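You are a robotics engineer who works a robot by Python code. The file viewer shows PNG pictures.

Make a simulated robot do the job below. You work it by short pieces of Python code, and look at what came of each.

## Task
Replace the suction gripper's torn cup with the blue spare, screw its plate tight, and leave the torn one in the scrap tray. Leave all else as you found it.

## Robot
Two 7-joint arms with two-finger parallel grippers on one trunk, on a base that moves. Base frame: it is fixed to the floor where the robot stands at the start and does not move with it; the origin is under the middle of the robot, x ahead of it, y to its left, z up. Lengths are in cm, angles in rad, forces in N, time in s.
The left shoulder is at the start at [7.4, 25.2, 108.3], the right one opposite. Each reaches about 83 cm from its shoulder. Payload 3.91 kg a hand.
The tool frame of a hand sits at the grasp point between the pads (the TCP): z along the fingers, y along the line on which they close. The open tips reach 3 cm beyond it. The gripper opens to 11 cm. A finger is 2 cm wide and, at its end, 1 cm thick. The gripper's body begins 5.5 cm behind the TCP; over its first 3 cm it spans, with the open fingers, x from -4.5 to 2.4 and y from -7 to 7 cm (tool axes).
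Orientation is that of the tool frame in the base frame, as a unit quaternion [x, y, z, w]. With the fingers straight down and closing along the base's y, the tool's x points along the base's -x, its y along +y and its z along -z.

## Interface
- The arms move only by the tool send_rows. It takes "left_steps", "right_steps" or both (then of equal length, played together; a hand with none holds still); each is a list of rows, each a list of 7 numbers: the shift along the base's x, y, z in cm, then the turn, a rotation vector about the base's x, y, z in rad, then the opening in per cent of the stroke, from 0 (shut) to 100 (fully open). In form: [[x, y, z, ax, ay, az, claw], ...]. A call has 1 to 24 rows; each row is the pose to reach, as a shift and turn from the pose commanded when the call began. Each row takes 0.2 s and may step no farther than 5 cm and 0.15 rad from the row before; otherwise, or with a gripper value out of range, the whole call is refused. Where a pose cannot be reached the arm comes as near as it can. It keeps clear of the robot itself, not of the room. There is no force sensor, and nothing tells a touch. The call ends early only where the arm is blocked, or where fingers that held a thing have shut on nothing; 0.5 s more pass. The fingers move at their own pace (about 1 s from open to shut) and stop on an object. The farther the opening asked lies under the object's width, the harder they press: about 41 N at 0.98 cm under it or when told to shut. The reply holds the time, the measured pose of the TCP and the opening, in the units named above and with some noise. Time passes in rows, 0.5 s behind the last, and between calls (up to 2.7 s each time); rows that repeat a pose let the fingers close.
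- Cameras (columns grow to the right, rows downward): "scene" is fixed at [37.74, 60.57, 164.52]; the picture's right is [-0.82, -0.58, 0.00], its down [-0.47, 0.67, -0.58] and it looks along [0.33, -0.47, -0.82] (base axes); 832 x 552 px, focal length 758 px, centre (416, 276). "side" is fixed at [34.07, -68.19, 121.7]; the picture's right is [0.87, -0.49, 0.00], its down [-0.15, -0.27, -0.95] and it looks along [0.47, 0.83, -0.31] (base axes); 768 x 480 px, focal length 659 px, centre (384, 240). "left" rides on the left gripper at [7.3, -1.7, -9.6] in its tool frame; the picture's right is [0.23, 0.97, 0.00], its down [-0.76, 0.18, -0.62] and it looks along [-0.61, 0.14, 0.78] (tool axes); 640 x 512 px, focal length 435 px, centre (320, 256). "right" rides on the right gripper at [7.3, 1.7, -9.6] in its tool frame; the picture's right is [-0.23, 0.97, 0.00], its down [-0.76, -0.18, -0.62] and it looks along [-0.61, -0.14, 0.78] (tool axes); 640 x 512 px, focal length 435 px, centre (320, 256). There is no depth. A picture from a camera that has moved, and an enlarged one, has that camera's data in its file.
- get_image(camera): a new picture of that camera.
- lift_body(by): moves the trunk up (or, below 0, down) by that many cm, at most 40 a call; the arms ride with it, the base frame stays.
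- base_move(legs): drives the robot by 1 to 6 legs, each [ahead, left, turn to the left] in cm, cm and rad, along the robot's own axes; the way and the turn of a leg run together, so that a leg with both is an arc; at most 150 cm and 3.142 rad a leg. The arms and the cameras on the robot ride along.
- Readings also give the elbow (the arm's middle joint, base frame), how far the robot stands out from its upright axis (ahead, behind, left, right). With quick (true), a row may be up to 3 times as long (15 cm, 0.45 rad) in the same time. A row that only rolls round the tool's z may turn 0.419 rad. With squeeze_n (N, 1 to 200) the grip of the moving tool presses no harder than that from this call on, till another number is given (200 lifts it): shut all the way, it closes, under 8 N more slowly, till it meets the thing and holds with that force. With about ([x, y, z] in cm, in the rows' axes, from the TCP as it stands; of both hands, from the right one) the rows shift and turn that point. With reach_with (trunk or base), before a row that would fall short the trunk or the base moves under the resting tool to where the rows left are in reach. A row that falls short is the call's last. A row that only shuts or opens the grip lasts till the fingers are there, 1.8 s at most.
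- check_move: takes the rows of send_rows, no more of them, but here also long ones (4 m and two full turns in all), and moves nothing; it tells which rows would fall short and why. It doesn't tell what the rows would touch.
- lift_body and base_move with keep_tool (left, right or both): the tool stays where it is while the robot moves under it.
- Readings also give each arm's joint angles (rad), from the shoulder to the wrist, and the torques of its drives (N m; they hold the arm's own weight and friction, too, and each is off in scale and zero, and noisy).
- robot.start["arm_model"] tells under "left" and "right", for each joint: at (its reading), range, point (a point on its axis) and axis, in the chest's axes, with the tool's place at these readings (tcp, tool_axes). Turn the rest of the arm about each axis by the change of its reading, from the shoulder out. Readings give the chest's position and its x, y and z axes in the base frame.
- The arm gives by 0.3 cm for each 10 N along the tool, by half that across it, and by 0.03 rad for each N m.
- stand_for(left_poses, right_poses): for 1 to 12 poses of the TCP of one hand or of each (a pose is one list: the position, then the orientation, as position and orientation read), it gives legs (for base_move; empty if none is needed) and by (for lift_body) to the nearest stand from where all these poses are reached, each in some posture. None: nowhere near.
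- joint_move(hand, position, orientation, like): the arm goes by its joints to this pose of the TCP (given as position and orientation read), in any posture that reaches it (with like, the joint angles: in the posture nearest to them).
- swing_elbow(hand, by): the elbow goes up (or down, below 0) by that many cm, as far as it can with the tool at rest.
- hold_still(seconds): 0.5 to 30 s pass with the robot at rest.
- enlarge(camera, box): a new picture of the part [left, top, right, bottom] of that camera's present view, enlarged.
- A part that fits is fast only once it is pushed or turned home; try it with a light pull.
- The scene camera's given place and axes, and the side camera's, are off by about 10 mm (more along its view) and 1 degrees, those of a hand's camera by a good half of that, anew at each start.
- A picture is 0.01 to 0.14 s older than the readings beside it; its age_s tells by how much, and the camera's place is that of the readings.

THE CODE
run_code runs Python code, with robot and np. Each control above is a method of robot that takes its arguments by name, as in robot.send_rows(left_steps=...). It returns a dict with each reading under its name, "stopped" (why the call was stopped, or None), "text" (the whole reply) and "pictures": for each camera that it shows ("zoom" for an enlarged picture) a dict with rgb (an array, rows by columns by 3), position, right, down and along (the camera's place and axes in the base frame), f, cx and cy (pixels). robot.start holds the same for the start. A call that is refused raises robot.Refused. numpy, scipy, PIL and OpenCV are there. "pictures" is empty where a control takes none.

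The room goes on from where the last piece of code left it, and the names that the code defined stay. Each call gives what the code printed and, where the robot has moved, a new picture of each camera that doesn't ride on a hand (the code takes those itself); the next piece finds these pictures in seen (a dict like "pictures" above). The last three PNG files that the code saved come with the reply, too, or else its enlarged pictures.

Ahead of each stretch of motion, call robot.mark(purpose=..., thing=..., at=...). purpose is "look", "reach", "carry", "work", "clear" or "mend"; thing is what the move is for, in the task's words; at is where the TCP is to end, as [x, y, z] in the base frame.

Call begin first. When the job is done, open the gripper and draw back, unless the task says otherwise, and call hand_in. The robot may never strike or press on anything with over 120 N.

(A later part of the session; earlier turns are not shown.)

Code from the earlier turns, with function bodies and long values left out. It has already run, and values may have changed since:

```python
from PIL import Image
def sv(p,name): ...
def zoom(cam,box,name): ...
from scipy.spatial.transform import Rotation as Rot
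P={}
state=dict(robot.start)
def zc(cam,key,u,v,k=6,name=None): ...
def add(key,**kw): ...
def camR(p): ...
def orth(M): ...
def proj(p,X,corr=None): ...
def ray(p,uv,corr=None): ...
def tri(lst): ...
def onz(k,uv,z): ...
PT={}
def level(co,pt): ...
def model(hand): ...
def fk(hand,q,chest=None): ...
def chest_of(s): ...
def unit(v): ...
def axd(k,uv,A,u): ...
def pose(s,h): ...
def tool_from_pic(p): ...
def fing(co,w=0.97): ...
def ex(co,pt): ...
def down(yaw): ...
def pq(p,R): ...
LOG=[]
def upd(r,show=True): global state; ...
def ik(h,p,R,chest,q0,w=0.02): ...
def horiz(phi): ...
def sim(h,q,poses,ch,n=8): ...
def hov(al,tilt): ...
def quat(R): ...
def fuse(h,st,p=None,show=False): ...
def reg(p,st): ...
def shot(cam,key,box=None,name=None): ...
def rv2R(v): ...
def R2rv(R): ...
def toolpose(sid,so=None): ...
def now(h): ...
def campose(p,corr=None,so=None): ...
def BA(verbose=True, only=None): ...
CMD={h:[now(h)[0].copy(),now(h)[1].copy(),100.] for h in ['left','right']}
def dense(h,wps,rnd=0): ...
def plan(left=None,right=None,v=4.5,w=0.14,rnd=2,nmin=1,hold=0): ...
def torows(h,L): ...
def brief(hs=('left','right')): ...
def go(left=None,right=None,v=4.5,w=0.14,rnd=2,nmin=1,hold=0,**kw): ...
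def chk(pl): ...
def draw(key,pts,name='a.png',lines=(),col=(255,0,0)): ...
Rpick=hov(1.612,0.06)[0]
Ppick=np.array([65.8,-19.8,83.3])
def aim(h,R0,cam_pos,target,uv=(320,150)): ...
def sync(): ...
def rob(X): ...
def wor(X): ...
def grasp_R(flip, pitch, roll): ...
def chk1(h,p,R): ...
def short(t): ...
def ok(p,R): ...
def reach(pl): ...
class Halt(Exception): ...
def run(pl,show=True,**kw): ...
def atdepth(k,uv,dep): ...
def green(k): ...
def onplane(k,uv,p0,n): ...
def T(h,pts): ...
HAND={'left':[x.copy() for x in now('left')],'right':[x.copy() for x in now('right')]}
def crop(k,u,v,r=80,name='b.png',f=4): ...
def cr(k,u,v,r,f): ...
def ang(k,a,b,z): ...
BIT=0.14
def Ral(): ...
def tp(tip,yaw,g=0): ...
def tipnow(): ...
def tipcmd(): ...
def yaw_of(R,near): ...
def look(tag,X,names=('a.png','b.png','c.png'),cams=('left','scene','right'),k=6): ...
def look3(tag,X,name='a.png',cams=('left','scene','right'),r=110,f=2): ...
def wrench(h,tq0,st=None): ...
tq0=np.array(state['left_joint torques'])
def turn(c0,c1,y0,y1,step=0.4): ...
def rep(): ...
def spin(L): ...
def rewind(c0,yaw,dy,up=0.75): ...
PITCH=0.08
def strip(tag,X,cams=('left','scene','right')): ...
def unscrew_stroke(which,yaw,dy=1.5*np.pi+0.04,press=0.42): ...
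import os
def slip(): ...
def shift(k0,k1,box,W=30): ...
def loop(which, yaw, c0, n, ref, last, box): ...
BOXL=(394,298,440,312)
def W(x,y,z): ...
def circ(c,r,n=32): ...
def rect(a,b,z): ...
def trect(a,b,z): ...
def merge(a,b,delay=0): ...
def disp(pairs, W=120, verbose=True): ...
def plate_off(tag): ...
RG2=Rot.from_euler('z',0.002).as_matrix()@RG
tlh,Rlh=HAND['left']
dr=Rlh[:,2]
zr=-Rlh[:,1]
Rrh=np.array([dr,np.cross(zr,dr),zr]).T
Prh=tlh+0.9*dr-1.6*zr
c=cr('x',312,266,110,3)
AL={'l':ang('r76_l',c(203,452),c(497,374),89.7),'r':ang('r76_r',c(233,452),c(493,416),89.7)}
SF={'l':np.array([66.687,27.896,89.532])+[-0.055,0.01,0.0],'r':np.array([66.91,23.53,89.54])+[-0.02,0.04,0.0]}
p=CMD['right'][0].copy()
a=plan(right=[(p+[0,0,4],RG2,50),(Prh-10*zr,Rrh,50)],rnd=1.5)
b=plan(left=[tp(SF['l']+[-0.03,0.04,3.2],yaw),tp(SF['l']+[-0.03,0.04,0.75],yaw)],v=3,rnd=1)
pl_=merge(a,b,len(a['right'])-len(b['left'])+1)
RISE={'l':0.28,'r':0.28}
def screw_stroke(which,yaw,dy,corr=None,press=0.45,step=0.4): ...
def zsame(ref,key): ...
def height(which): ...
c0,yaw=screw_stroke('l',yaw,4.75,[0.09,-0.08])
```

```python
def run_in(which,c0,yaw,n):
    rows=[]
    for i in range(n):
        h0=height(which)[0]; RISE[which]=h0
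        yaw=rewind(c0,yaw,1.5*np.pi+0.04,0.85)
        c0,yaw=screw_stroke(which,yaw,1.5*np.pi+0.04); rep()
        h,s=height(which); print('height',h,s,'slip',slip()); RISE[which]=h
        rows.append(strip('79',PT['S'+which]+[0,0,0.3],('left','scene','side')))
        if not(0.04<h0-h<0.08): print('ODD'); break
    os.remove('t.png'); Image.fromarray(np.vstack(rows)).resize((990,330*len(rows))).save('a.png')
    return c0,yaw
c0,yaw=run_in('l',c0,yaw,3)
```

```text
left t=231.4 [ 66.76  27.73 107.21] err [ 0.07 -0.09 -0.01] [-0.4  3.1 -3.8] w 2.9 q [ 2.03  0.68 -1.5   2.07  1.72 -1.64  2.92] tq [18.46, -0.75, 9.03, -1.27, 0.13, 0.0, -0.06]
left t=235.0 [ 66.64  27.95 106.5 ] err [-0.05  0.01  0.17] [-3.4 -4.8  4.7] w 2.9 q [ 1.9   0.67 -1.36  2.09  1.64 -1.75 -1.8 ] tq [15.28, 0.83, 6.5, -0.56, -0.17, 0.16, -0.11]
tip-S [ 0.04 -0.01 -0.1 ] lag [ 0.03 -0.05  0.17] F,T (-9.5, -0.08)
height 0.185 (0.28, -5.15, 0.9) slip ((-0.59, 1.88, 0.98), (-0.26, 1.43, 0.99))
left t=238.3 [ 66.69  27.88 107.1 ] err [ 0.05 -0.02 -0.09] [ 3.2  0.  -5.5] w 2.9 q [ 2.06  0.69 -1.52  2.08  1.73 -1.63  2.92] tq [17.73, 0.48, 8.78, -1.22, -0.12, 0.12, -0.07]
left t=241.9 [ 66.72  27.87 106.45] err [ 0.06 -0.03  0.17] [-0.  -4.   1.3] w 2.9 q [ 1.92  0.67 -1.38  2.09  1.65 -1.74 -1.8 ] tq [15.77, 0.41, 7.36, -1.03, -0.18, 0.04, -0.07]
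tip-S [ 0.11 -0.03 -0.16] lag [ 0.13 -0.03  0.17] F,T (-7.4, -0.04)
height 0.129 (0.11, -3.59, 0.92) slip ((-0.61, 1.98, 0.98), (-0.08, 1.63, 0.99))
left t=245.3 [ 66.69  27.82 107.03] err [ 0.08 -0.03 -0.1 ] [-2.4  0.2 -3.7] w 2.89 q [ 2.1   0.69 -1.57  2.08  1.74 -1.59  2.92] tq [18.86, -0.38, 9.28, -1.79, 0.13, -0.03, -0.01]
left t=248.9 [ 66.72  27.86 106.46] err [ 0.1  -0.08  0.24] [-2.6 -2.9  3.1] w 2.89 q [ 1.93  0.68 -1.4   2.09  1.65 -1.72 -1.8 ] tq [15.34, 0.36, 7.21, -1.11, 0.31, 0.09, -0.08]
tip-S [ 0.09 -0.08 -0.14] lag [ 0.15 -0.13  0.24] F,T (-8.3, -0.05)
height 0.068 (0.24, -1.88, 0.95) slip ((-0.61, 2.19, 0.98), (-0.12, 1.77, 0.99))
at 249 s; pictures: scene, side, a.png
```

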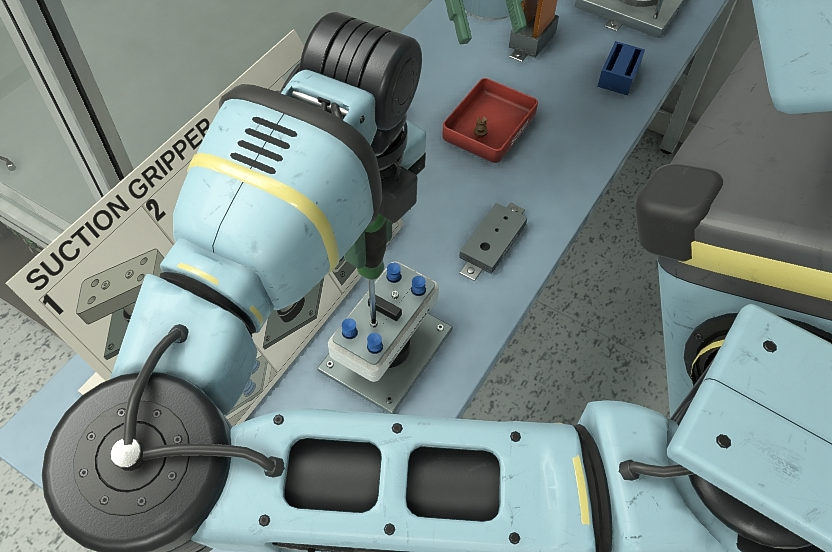

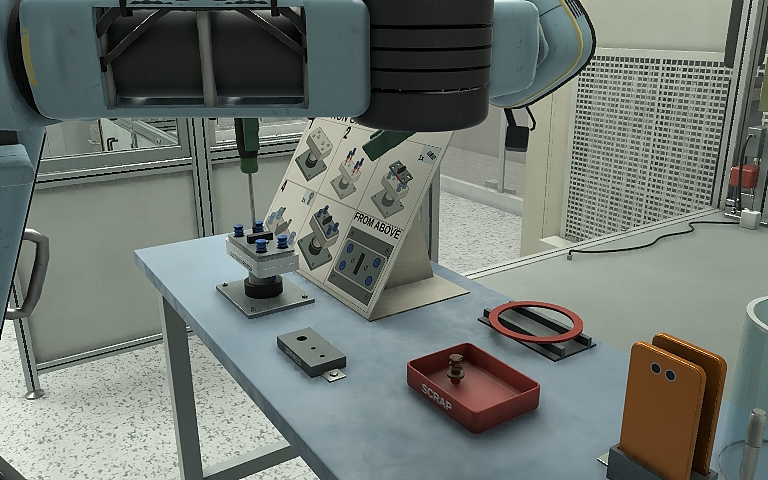

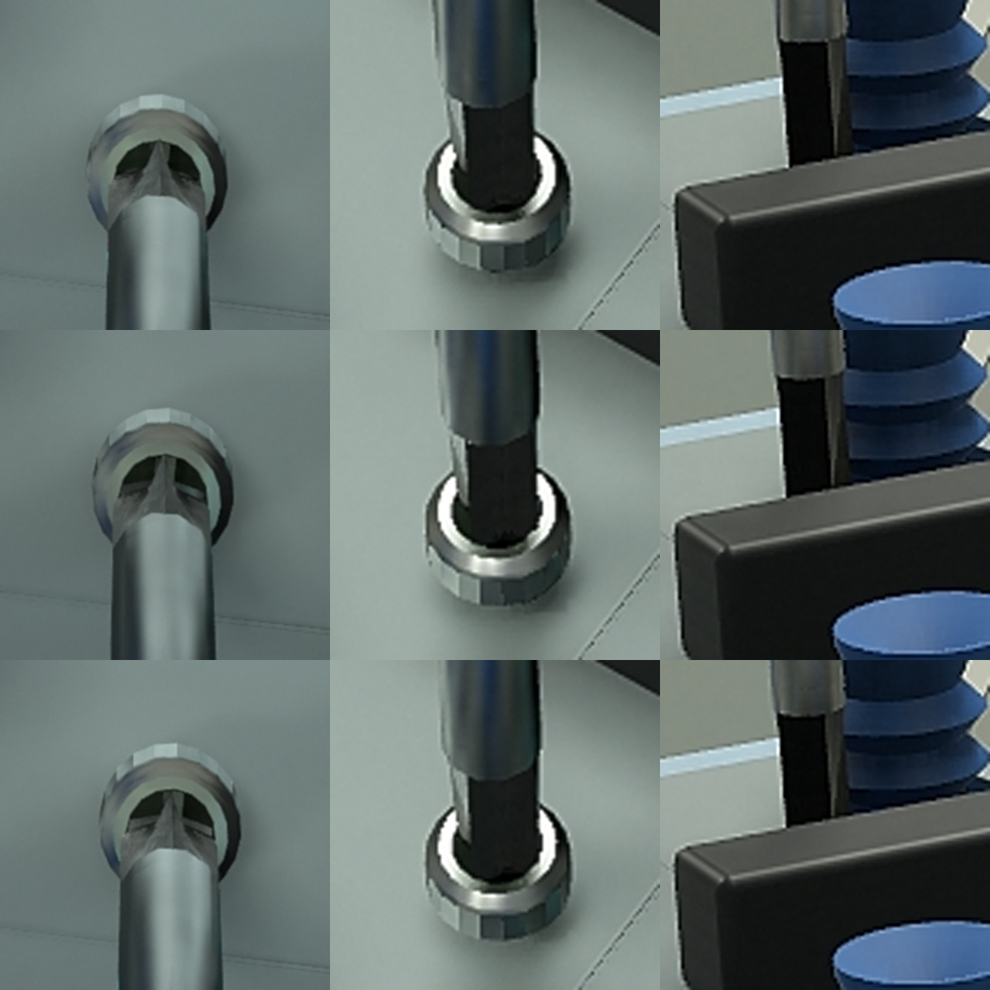

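```python
YL=yaw+4.75; y1=AL['r']-BIT+np.pi/2; S=SF['r']
def transfer(c0,yaw,target,y1):
    cu=np.array([c0[0],c0[1],91.7]); tu=np.array([target[0],target[1],91.5]); ym=y1-1.2
    L=[tp(c0+[0,0,0.8],yaw),tp(cu,yaw+0.14)]+turn(cu,tu,yaw+0.14,ym)+turn(tu,target,ym,y1)
    run({'left':L},quick=True); return y1
robot.mark(purpose='reach',thing='second plate screw',at=[float(x) for x in tp(S,y1)[0]])
yaw=transfer(c0,yaw,S+[-0.04,0.03,0.75],y1); rep(); look3('80',PT['Sr']+[0,0,0.3],cams=('left','scene','side'))
```

```text
left t=252.3 [ 66.91  23.53 107.34] err [ 0.07 -0.02 -0.02] [-0.7  0.7 -5.3] w 2.89 q [ 2.18  0.55 -1.66  2.01  1.8  -1.51  2.87] tq [18.25, 0.43, 9.08, -2.09, -0.06, 0.16, 0.0]
tip-S [ 0.02 -0.01  0.73] lag [ 0.06 -0.04 -0.02] F,T (-0.6, 0.03)
at 252 s; pictures: scene, side, a.png
```

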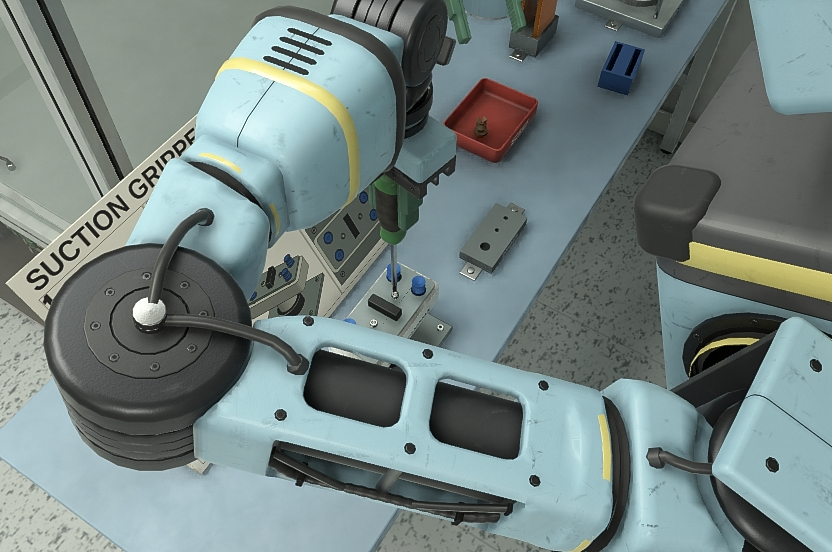

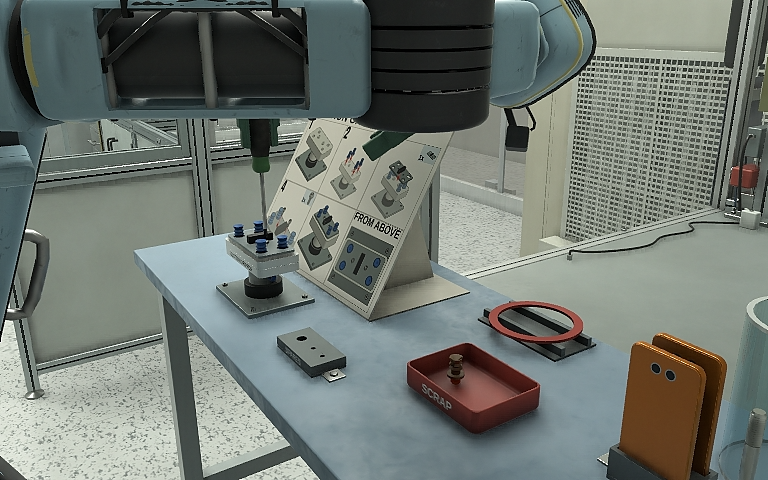

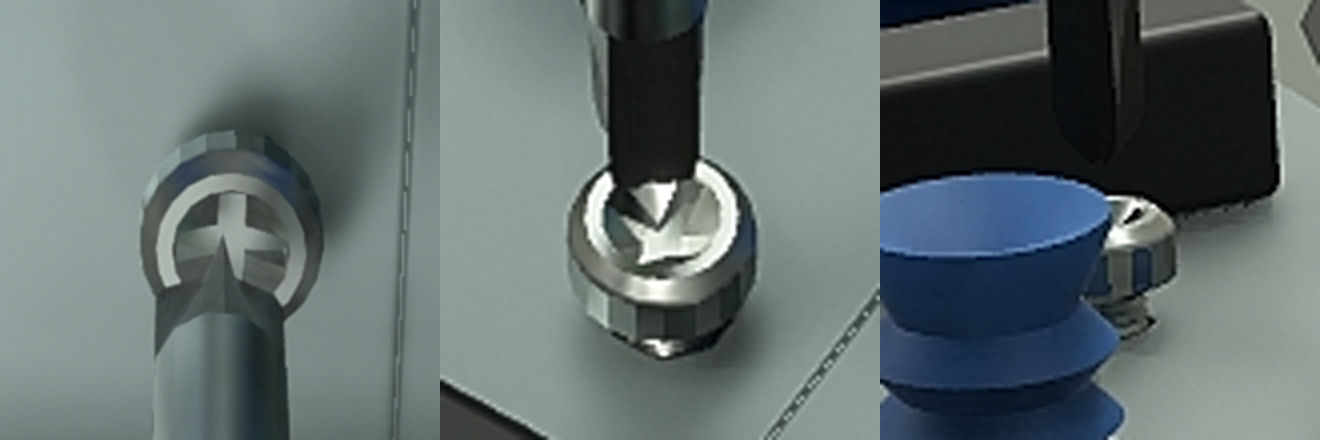

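```python
robot.mark(purpose='work',thing='second plate screw',at=[float(x) for x in tp(S,yaw)[0]])
h0=height('r')[0]
c0,yaw=screw_stroke('r',yaw,4.75,[-0.04,0.02]); rep(); h=height('r'); print(h0,h)
if 0.035<h0-h[0]<0.085: c0,yaw=run_in('r',c0,yaw,3)
else: look3('81',PT['Sr']+[0,0,0.3],cams=('left','scene','side'))
```

```text
left t=256.0 [ 66.9  23.6 106.6] err [ 0.05 -0.01  0.22] [-4.8 -7.   3.6] w 2.89 q [ 1.98  0.55 -1.46  2.03  1.66 -1.68 -1.83] tq [15.79, 0.16, 6.04, -0.71, 0.23, -0.42, -0.11]
tip-S [ 0.08 -0.04 -0.01] lag [ 0.16 -0.09  0.22] F,T (-9.1, -0.08)
0.31 (np.float64(0.246), (-0.19, -7.06, 0.89))
left t=259.4 [ 66.88  23.59 107.24] err [0.08 0.02 0.01] [-2.5 -0.1 -6.7] w 2.89 q [ 2.19  0.55 -1.68  2.02  1.8  -1.49  2.87] tq [18.49, 0.37, 8.9, -2.08, -0.05, 0.13, -0.04]
left t=263.1 [ 66.94  23.56 106.59] err [ 0.08 -0.04  0.24] [-3.5 -3.8  2.4] w 2.89 q [ 1.98  0.55 -1.46  2.02  1.66 -1.67 -1.84] tq [15.74, 0.42, 6.62, -0.84, -0.06, -0.08, -0.11]
tip-S [ 0.07 -0.06 -0.02] lag [ 0.15 -0.1   0.24] F,T (-8.3, -0.08)
height 0.199 (-0.66, -5.73, 0.87) slip ((-0.92, 2.09, 1.0), (0.05, 1.97, 1.0))
left t=266.5 [ 66.93  23.52 107.15] err [ 0.12 -0.04 -0.05] [-2.   2.5 -4.7] w 2.89 q [ 2.22  0.55 -1.71  2.01  1.81 -1.46  2.86] tq [18.49, 0.44, 9.07, -2.19, -0.07, 0.16, 0.03]
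left t=270.1 [ 66.98  23.56 106.48] err [ 0.11 -0.06  0.18] [-5.6 -5.7  0.7] w 2.89 q [ 1.99  0.55 -1.48  2.03  1.67 -1.66 -1.84] tq [15.98, -0.1, 7.55, -0.37, 0.26, -0.26, -0.03]
tip-S [ 0.13 -0.1  -0.13] lag [ 0.21 -0.16  0.18] F,T (-6.8, 0.0)
height 0.134 (-0.07, -3.84, 0.93) slip ((-0.95, 2.29, 0.99), (-0.06, 2.09, 1.0))
left t=273.4 [ 66.93  23.58 107.12] err [ 0.12  0.01 -0.03] [ 1.2  3.2 -5.6] w 2.89 q [ 2.26  0.55 -1.75  2.01  1.83 -1.44  2.86] tq [18.54, 0.1, 9.3, -2.58, 0.13, 0.02, -0.06]
left t=276.9 [ 66.94  23.49 106.47] err [ 0.08 -0.08  0.24] [-0.8 -6.5  5. ] w 2.89 q [ 2.01  0.55 -1.5   2.02  1.68 -1.65 -1.83] tq [15.91, 0.29, 7.3, -0.49, 0.14, 0.36, -0.07]
tip-S [ 0.11 -0.08 -0.14] lag [ 0.19 -0.09  0.24] F,T (-7.2, -0.04)
height 0.072 (0.08, -2.08, 0.92) slip ((-1.03, 2.48, 0.99), (-0.21, 2.21, 0.99))
at 277 s; pictures: scene, side, a.png
```

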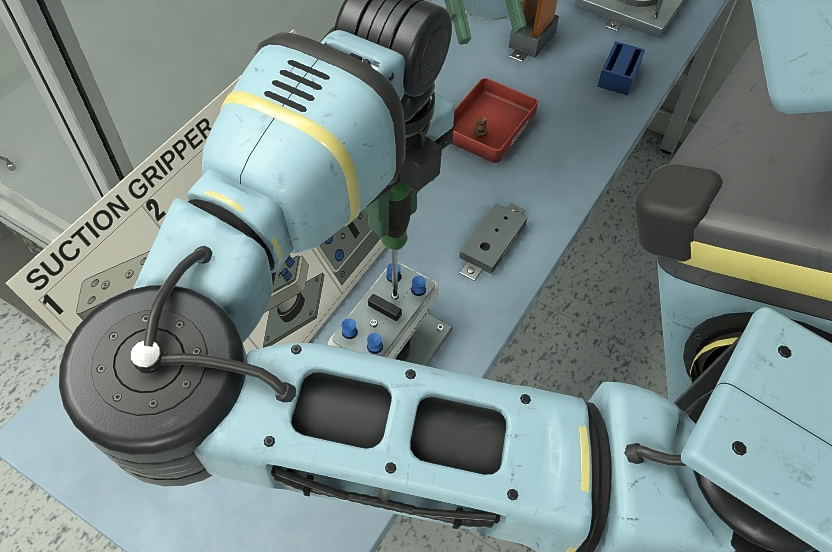

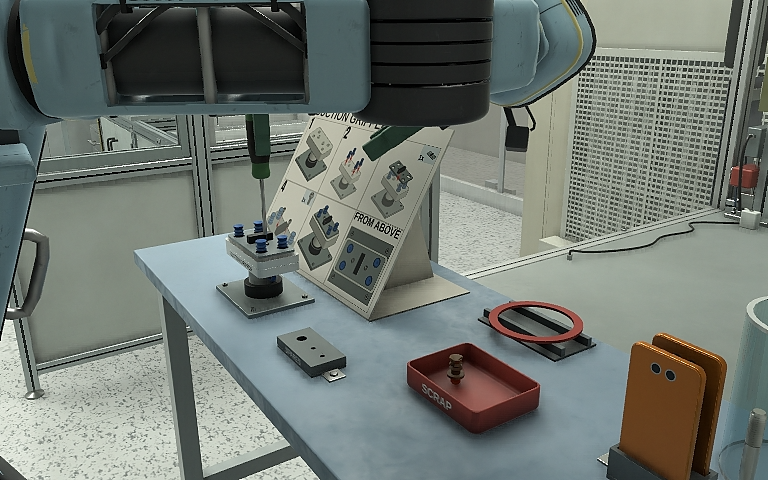

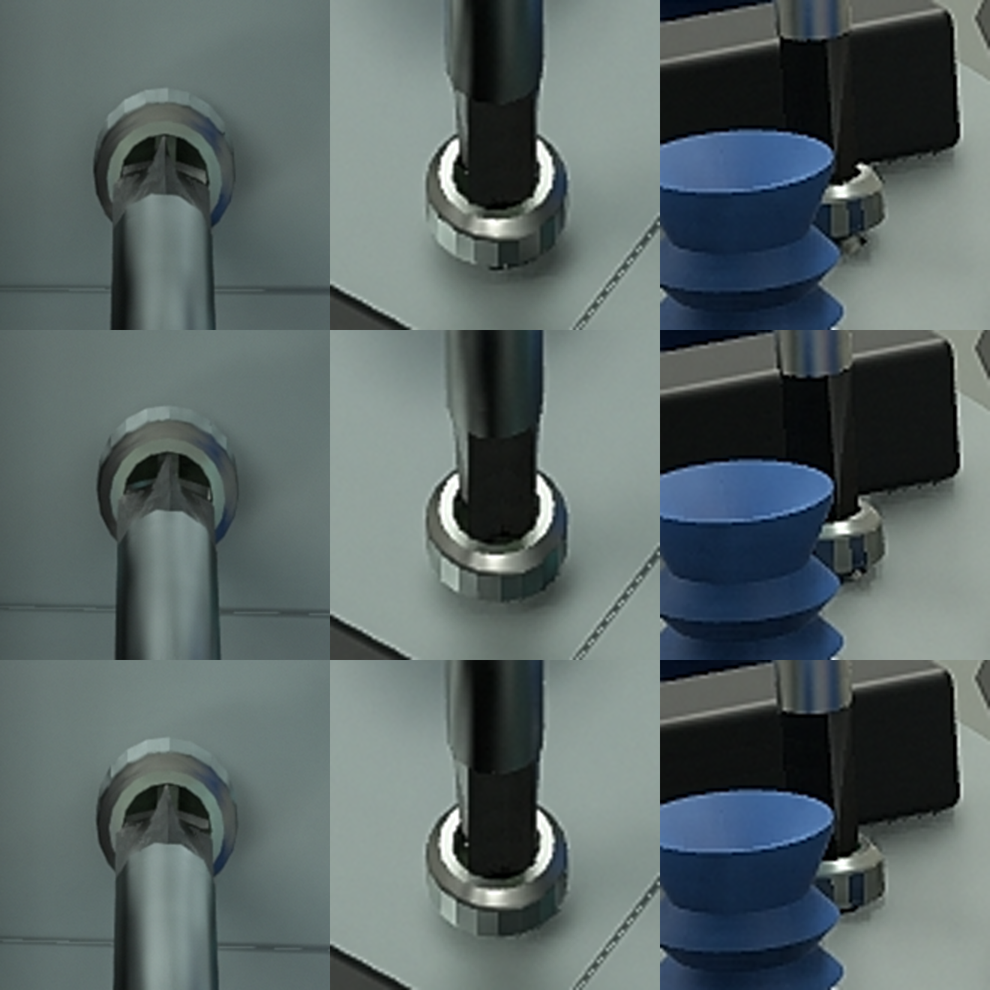

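```python
Lt=np.array([-0.30,0.02,17.05]); La=unit([-0.25,0.02,17.05])
c0=tipcmd()+[0.05,-0.04,0]
yaw=rewind(c0,yaw,1.5*np.pi+0.04,0.85); rep()
c0,yaw=screw_stroke('r',yaw,4.6,press=0.6); rep(); print(height('r'))
look3('82',PT['Sr']+[0,0,0.3],cams=('left','scene','side'))
```

```text
left t=280.2 [ 66.87  23.43 107.03] err [ 0.05 -0.11 -0.05] [-1.1  2.2 -0.9] w 2.89 q [ 2.28  0.54 -1.78  2.01  1.85 -1.41  2.85] tq [17.84, 0.4, 8.73, -2.59, -0.02, 0.12, 0.01]
tip-S [-0.06 -0.11  0.44] lag [ 0.01 -0.13 -0.05] F,T (-1.4, 0.04)
left t=283.7 [ 66.94  23.53 106.34] err [ 0.03 -0.13  0.33] [ 0.1 -1.4  4. ] w 2.89 q [ 2.04  0.55 -1.54  2.02  1.7  -1.61 -1.69] tq [14.76, 0.12, 5.74, -1.16, 0.01, -0.16, -0.09]
tip-S [ 0.03 -0.04 -0.25] lag [ 0.06 -0.13  0.33] F,T (-11.0, -0.06)
(np.float64(0.018), (-0.02, -0.53, 0.86))
at 284 s; pictures: scene, side, a.png
```

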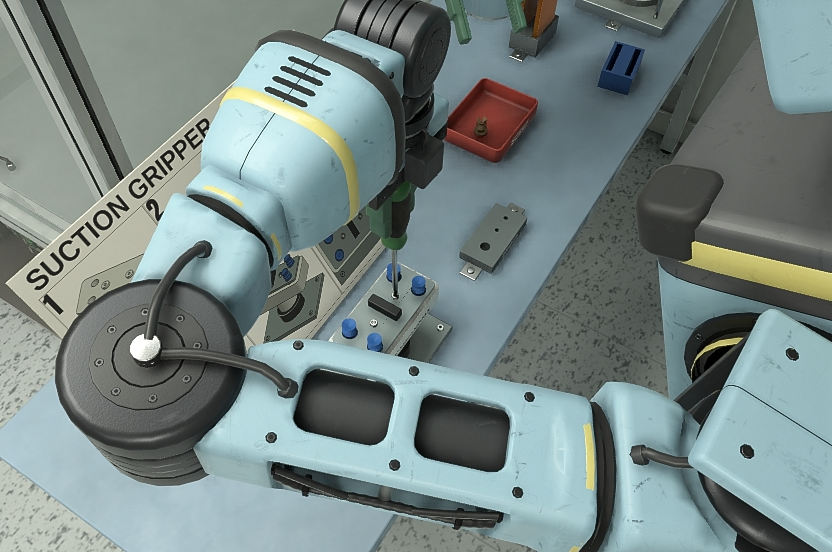

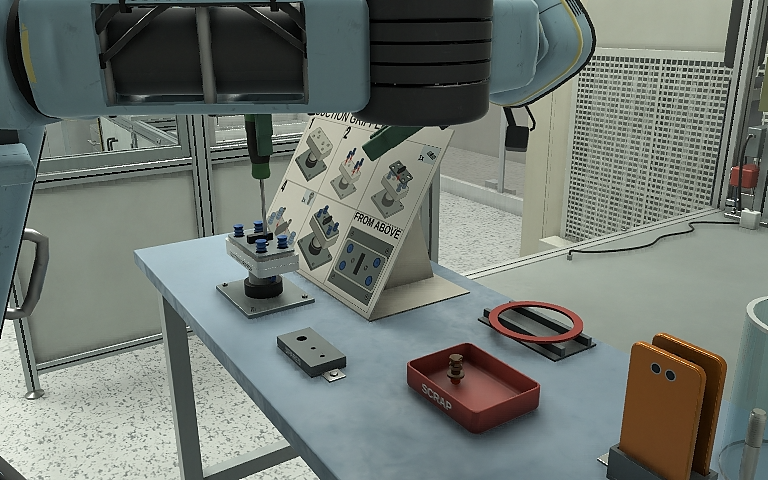

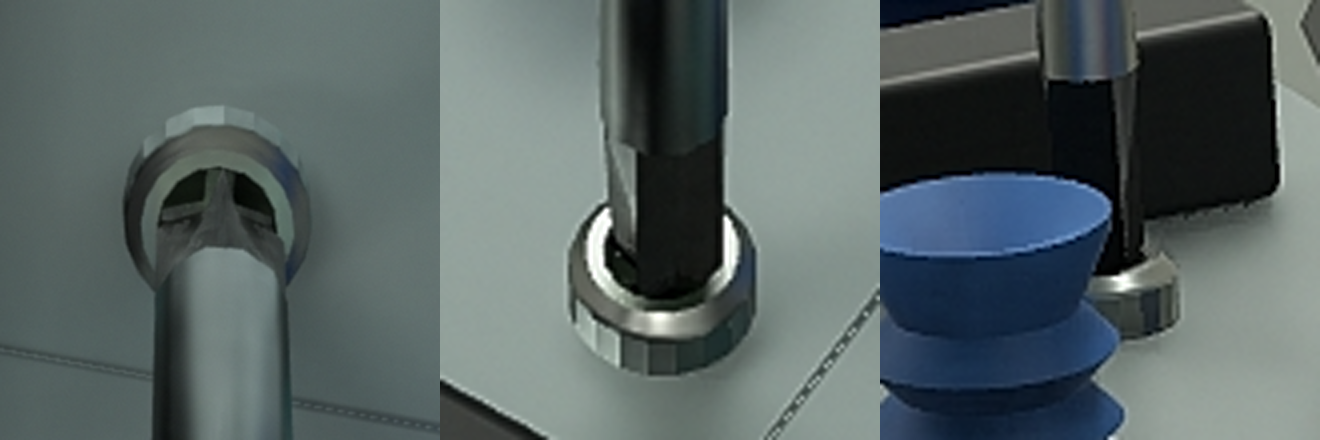

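```python
def nip(which,c0,yaw,steps,tmax):
    rows=[]
    for dy in steps:
        run({'left':turn(c0,c0,yaw,yaw-dy,0.149)},show=False); yaw-=dy
        t,R=now('left'); F,Tq=wrench('left',tq0)
        print('j7',state['left_joint angles'][6],'F',F,'T',Tq,'lag',(1000*R2rv(R@CMD['left'][1].T)).round(1),(tipnow()-tipcmd()).round(2),'w',state['left_gripper_width'],height(which)[0],slip())
        rows.append(strip('83',PT['S'+which]+[0,0,0.3],('left','scene','side')))
        if abs(Tq)>tmax: break
    os.remove('t.png'); rows=rows[-4:]; Image.fromarray(np.vstack(rows)).resize((990,330*len(rows))).save('a.png'); sv(P['lchk'],'b.png')
    return yaw
yaw=nip('r',c0,yaw,[0.3,0.3,0.3,0.3],0.2)
```

```text
j7 -1.988 F -9.9 T -0.03 lag [-3.5 -4.   1.5] [ 0.04 -0.18  0.35] w 2.89 0.011 ((-1.01, 2.53, 0.98), (0.03, 2.33, 0.99))
j7 -2.29 F -10.4 T -0.03 lag [-3.7 -0.5  4.7] [-0.02 -0.19  0.31] w 2.89 0.008 ((-1.26, 3.29, 0.94), (0.34, 2.33, 0.96))
j7 -2.595 F -11.5 T -0.07 lag [-7.8 -1.4  2.3] [ 0.11 -0.24  0.42] w 2.89 0.003 ((-1.34, 2.9, 0.96), (0.42, 2.32, 0.93))
j7 -2.899 F -10.7 T -0.03 lag [-8.6 -1.1  0.5] [ 0.08 -0.23  0.4 ] w 2.89 0.0 ((-1.32, 2.98, 0.91), (0.4, 2.29, 0.93))
at 287 s; pictures: scene, side, a.png, b.png
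```

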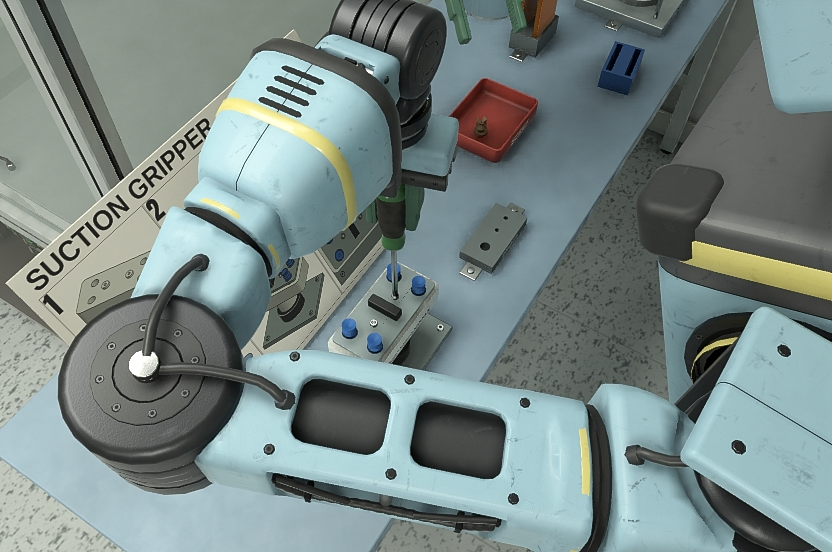

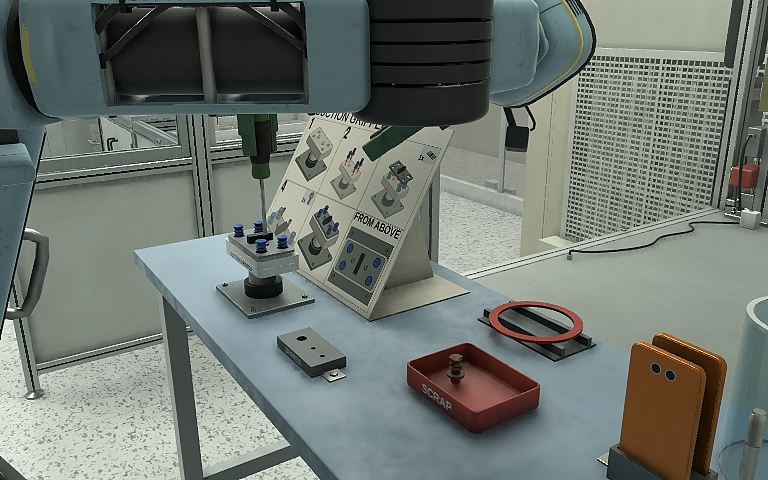

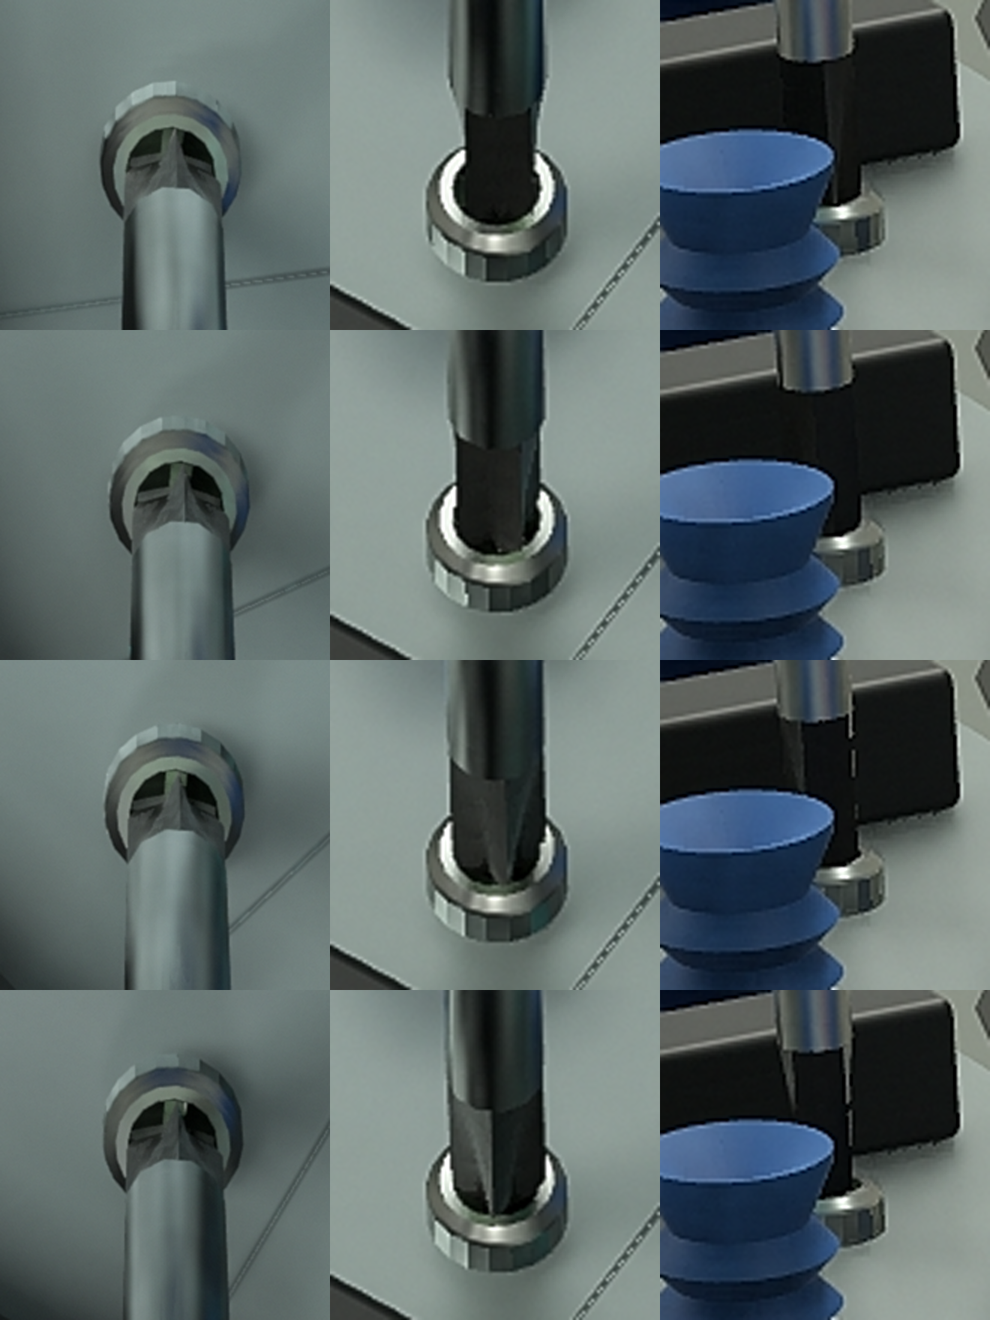

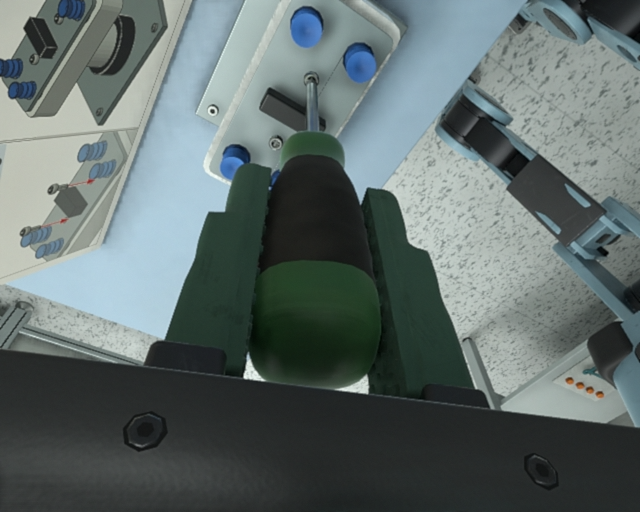

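```python
import inspect
print(c0,yaw,RISE,YL,SF)
print(tipnow(),tipcmd())
```

```text
[66.86  23.659 88.953] -4.355415061672515 {'l': np.float64(0.068), 'r': np.float64(0.072)} 1.5369202406574187 {'l': array([66.632, 27.906, 89.532]), 'r': array([66.89, 23.57, 89.54])}
[66.942 23.429 89.353] [66.86  23.659 88.953]
at 287 s; pictures: none, as the robot has not moved
```

```python
robot.mark(purpose='work',thing='right screw of the plate',at=list(np.round(tp(c0,yaw)[0],1)))
RISE['r']=0.0
yaw=rewind(c0,yaw,np.pi+0.04,1.05)
c0,yaw=screw_stroke('r',yaw,0.2,corr=(0.05,-0.12),press=0.7)
S=SF['r']; rep()
yaw=nip('r',c0,yaw,[0.25,0.25,0.25,0.25],0.25)
print(c0,yaw)
```

```text
left t=289.9 [ 66.92  23.76 106.98] err [ 0.08  0.05 -0.08] [1.1 0.8 2. ] w 2.89 q [ 2.15  0.55 -1.64  2.01  1.78 -1.55  0.27] tq [18.82, 0.61, 9.37, -1.53, 0.04, 0.12, -0.03]
left t=291.3 [ 66.95  23.54 106.4 ] err [ 0.05 -0.05  0.51] [ 5.2 -1.1  0.1] w 2.89 q [ 2.13  0.54 -1.64  2.    1.76 -1.55  0.07] tq [14.34, -0.75, 4.97, -1.81, 0.04, 0.53, -0.06]
tip-S [ 0.09  0.01 -0.19] lag [0.07 0.04 0.51] F,T (-12.6, -0.03)
j7 -0.175 F -12.3 T -0.07 lag [3.5 1.9 1.9] [0.03 0.04 0.46] w 2.89 -0.002 ((-2.06, 3.45, 0.86), (4.05, 2.72, 0.88))
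j7 -0.417 F -12.9 T -0.13 lag [ 6.  -0.7  2.5] [0.07 0.04 0.46] w 2.89 -0.001 ((-1.56, 3.46, 0.85), (2.01, 2.66, 0.92))
j7 -0.658 F -13.1 T -0.2 lag [ 5.  -1.   8.8] [0.09 0.1  0.43] w 2.89 -0.001 ((-1.56, 3.04, 0.91), (1.3, 2.62, 0.95))
j7 -0.911 F -13.1 T -0.28 lag [3.  2.1 8.4] [0.05 0.04 0.43] w 2.89 -0.002 ((-1.31, 2.83, 0.95), (1.13, 2.58, 0.96))
[66.91  23.539 88.837] -2.373822408082722
at 294 s; pictures: scene, side, a.png, b.png
```

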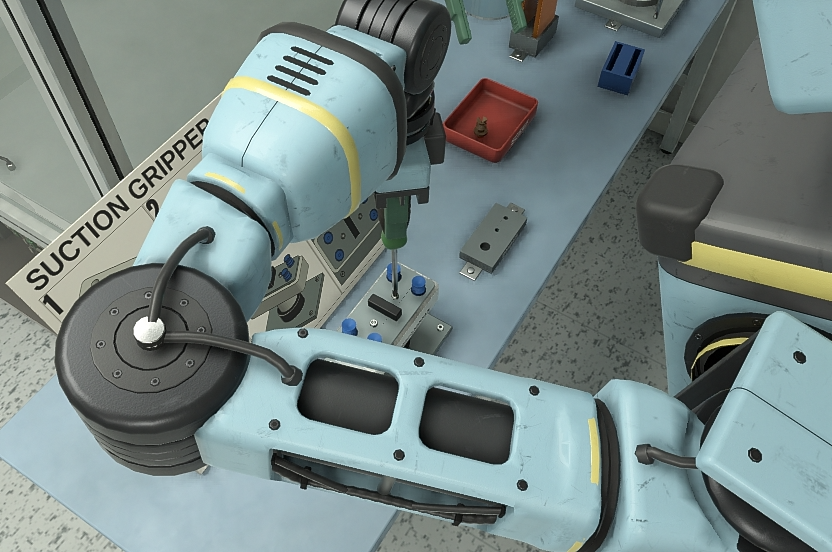

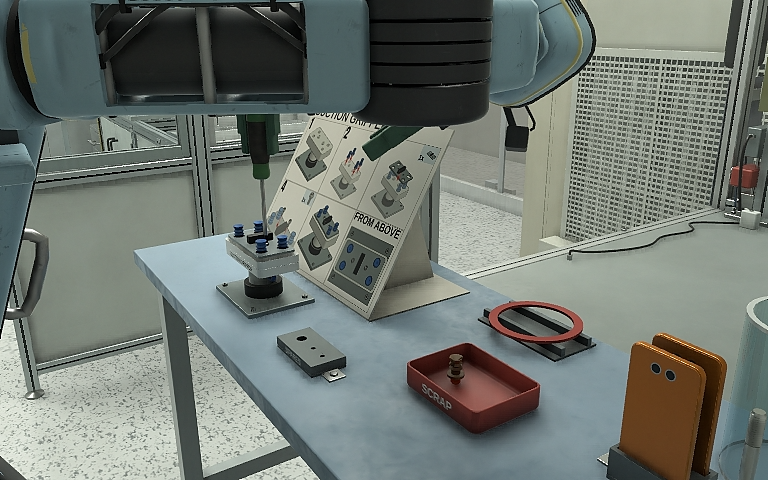

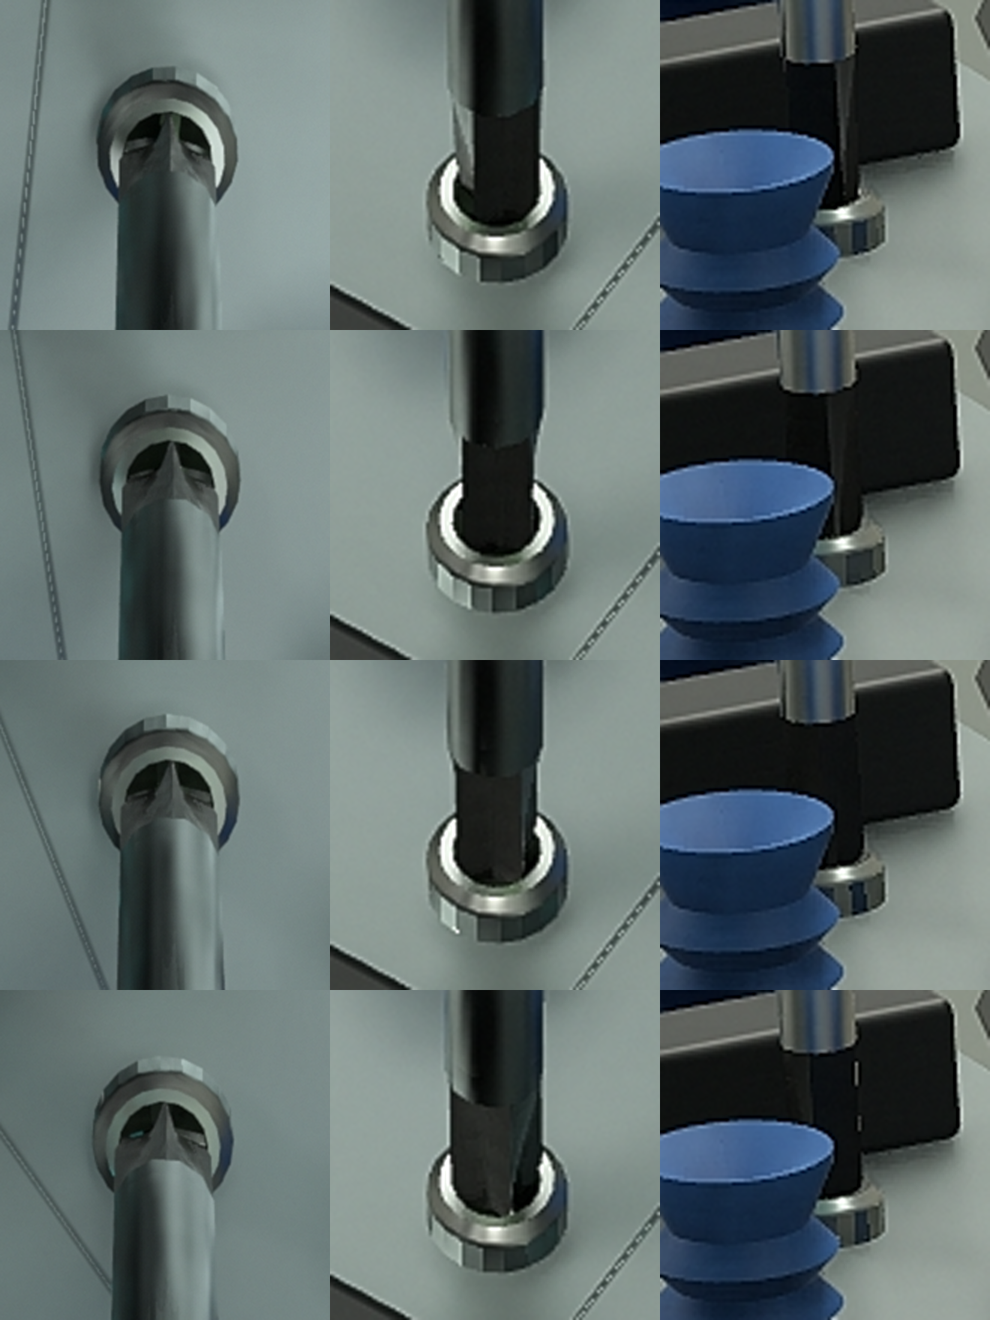

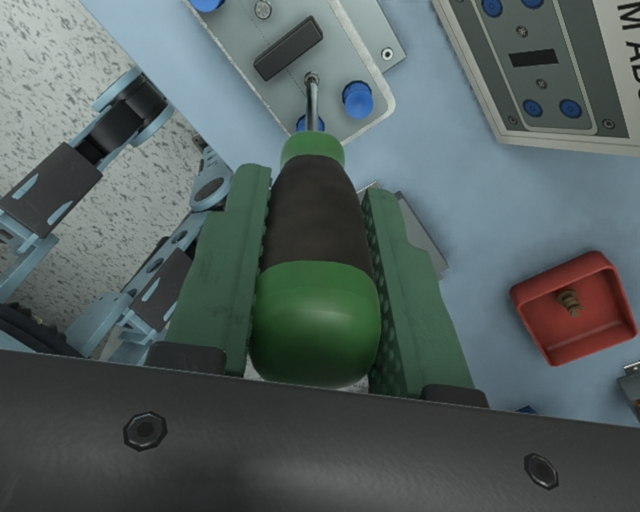

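```python
for i,st in enumerate(LOG):
    p_=st['left_position']
    if abs(p_[0]-66.8)<1 and 22<p_[1]<29 and 105<p_[2]<108:
        R_=Rot.from_quat(st['left_orientation']).as_matrix()
        print(i,st['time_s'],p_,'j7',st['left_joint angles'][6],'yaw',round(yaw_of(R_),3) if False else '',wrench('left',tq0,st))
print([k for k in P][140:])
```

```text
29 71.1 [67.02, 23.44, 106.88] j7 -1.862 yaw  (0.0, 0.0)
30 72.1 [66.97, 23.58, 106.5] j7 -1.862 yaw  (-5.6, -0.04)
31 73.4 [66.89, 23.67, 106.37] j7 -1.258 yaw  (-3.4, 0.02)
32 76.1 [66.9, 23.66, 106.42] j7 2.871 yaw  (-5.3, 0.01)
33 79.4 [66.94, 23.62, 106.98] j7 -1.829 yaw  (-0.7, -0.03)
34 83.1 [66.93, 23.59, 106.47] j7 2.876 yaw  (-6.8, 0.03)
35 86.3 [66.97, 23.48, 107.05] j7 -1.834 yaw  (-0.1, 0.11)
36 89.9 [66.85, 23.47, 106.5] j7 2.875 yaw  (-5.0, 0.0)
37 93.2 [66.94, 23.64, 107.25] j7 -1.841 yaw  (-0.6, 0.07)
38 96.8 [66.84, 23.41, 106.54] j7 2.873 yaw  (-6.9, 0.05)
39 100.0 [66.95, 23.51, 107.11] j7 -1.843 yaw  (0.6, 0.06)
40 103.7 [66.94, 23.46, 106.72] j7 2.875 yaw  (-5.7, 0.02)
41 106.8 [66.97, 23.45, 107.28] j7 -1.838 yaw  (-0.1, -0.02)
42 110.5 [66.82, 23.43, 106.66] j7 2.885 yaw  (-4.1, -0.03)
44 114.8 [66.72, 28.02, 106.9] j7 -1.754 yaw  (-2.0, 0.06)
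45 118.8 [66.54, 27.83, 106.48] j7 2.906 yaw  (-7.8, -0.01)
46 122.0 [66.79, 27.78, 107.02] j7 -1.824 yaw  (-0.9, -0.06)
47 125.6 [66.67, 27.91, 106.42] j7 2.911 yaw  (-4.9, -0.04)
48 129.0 [66.7, 28.01, 107.11] j7 -1.82 yaw  (-1.4, -0.03)
49 132.6 [66.59, 27.66, 106.44] j7 2.909 yaw  (-6.8, 0.03)
50 135.9 [66.74, 27.97, 107.2] j7 -1.82 yaw  (-1.8, 0.01)
51 139.6 [66.73, 27.8, 106.57] j7 2.913 yaw  (-7.0, 0.06)
52 142.9 [66.76, 27.88, 107.0] j7 -1.824 yaw  (-0.6, 0.07)
53 146.5 [66.72, 27.84, 106.68] j7 2.902 yaw  (-7.7, 0.03)
54 149.9 [66.92, 27.86, 107.23] j7 -1.822 yaw  (-1.0, -0.05)
55 153.7 [66.64, 27.93, 106.6] j7 2.915 yaw  (-5.8, 0.03)
97 224.4 [66.55, 27.91, 107.15] j7 2.932 yaw  (-1.2, 0.0)
98 228.0 [66.88, 27.95, 106.48] j7 -1.806 yaw  (-7.2, -0.07)
99 231.4 [66.79, 27.69, 107.26] j7 2.925 yaw  (-0.8, -0.03)
100 235.0 [66.66, 27.89, 106.49] j7 -1.801 yaw  (-9.5, -0.08)
101 238.3 [66.71, 27.83, 107.13] j7 2.922 yaw  (-2.2, -0.04)
102 241.9 [66.74, 27.87, 106.45] j7 -1.803 yaw  (-7.4, -0.04)
103 245.3 [66.62, 27.95, 107.09] j7 2.916 yaw  (0.3, 0.02)
104 248.9 [66.81, 27.91, 106.41] j7 -1.805 yaw  (-8.3, -0.05)
105 252.3 [66.94, 23.41, 107.35] j7 2.871 yaw  (-0.6, 0.03)
106 256.0 [66.93, 23.55, 106.72] j7 -1.833 yaw  (-9.1, -0.08)
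107 259.4 [66.85, 23.59, 107.26] j7 2.868 yaw  (-0.5, -0.01)
108 263.1 [66.94, 23.5, 106.62] j7 -1.836 yaw  (-8.3, -0.08)
109 266.5 [66.91, 23.44, 107.22] j7 2.862 yaw  (-0.2, 0.06)
110 270.1 [66.9, 23.56, 106.41] j7 -1.838 yaw  (-6.8, 0.0)
111 273.4 [67.05, 23.48, 107.15] j7 2.855 yaw  (0.3, -0.03)
112 276.9 [66.99, 23.4, 106.39] j7 -1.833 yaw  (-7.2, -0.04)
113 280.2 [66.9, 23.45, 107.03] j7 2.85 yaw  (-1.4, 0.04)
114 283.7 [66.93, 23.48, 106.29] j7 -1.689 yaw  (-11.0, -0.06)
115 284.7 [66.88, 23.5, 106.29] j7 -1.988 yaw  (-9.9, -0.03)
116 285.5 [66.92, 23.49, 106.28] j7 -2.29 yaw  (-10.4, -0.03)
117 286.5 [67.05, 23.55, 106.43] j7 -2.595 yaw  (-11.5, -0.07)
118 287.5 [67.01, 23.55, 106.43] j7 -2.899 yaw  (-10.7, -0.03)
119 289.9 [66.92, 23.72, 106.99] j7 0.267 yaw  (0.5, 0.0)
120 291.3 [67.08, 23.58, 106.34] j7 0.072 yaw  (-12.6, -0.03)
121 292.1 [67.12, 23.6, 106.34] j7 -0.175 yaw  (-12.3, -0.07)
122 292.8 [67.1, 23.57, 106.34] j7 -0.417 yaw  (-12.9, -0.13)
123 293.6 [67.13, 23.58, 106.34] j7 -0.658 yaw  (-13.1, -0.2)
124 294.3 [67.01, 23.57, 106.33] j7 -0.911 yaw  (-13.1, -0.28)
['s37f', 's37', 'r37f', 'r37', 'r38', 'd38', 's38', 'r38_a', 'r38_b', 'r39', 'd39', 's39', 'r40', 'd40', 'r41', 'd41', 's41', 'r42', 'd42', 's42', 'd43', 's43', 'r43', 'r44', 'r45', 's45', 'r45_a', 'r45_b', 'r45_c', 'r46', 'd46', 'r46_z', 'r47', 'd47', 's47', 'r47_z', 'r48', 's48', 'r49', 'r50', 'r50_z', 'r51', 'r51_z', 'r52', 'r52_z', 'd52', 'r53f', 'r53', 's53f', 'd53', 's53', 'r54f', 'r54', 's54f', 'd54', 'r54_z', 's55f', 'd55', 's56f', 'd56', 'r56_z', 's57f', 'd57', 'd58', 'r58_z', 'd59', 'r59_z', 'd60', 'r60_z', 'r60_a', 's60', 'd61', 'r62', 's62', 'r63_z', 'r63_a', 'd64', 's64', 'r64_a', 'd65', 's65', 'r65_a', 'd66', 's66', 'd67', 's67', 'r68', 's68', 'r69', 'r70', 'r70_a', 'd70', 'd71',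 's71', 'd72', 's72', 'd73', 's73', 'r73', 'r73_l', 'r73_r', 'd74', 's74', 'r74_l', 'r74_r', 'd75', 's75', 'r75_l', 'r75_r', 'r75', 'r76_l', 'r76_r', 'l77f', 'l77', 's77f', 's77', 'd77', 'sh', 'l78f', 'l78', 's78f', 's78', 'd78', 'l79f', 'l79', 's79f', 's79', 'd79', 'l80f', 'l80', 's80f', 's80', 'd80', 'l82f', 'l82', 's82f', 's82', 'd82', 'l83f', 'l83', 's83f', 's83', 'd83']
at 294 s; pictures: none, as the robot has not moved
```

```python
z=robot.enlarge(camera='side',box=[260,110,470,325]); Image.fromarray(z['pictures']['zoom']['rgb']).save('a.png')
sv(P['l27_s'],'b.png'); sv(P['l2_s'],'c.png')
```

```text
at 294 s; pictures: a.png, b.png, c.png
```

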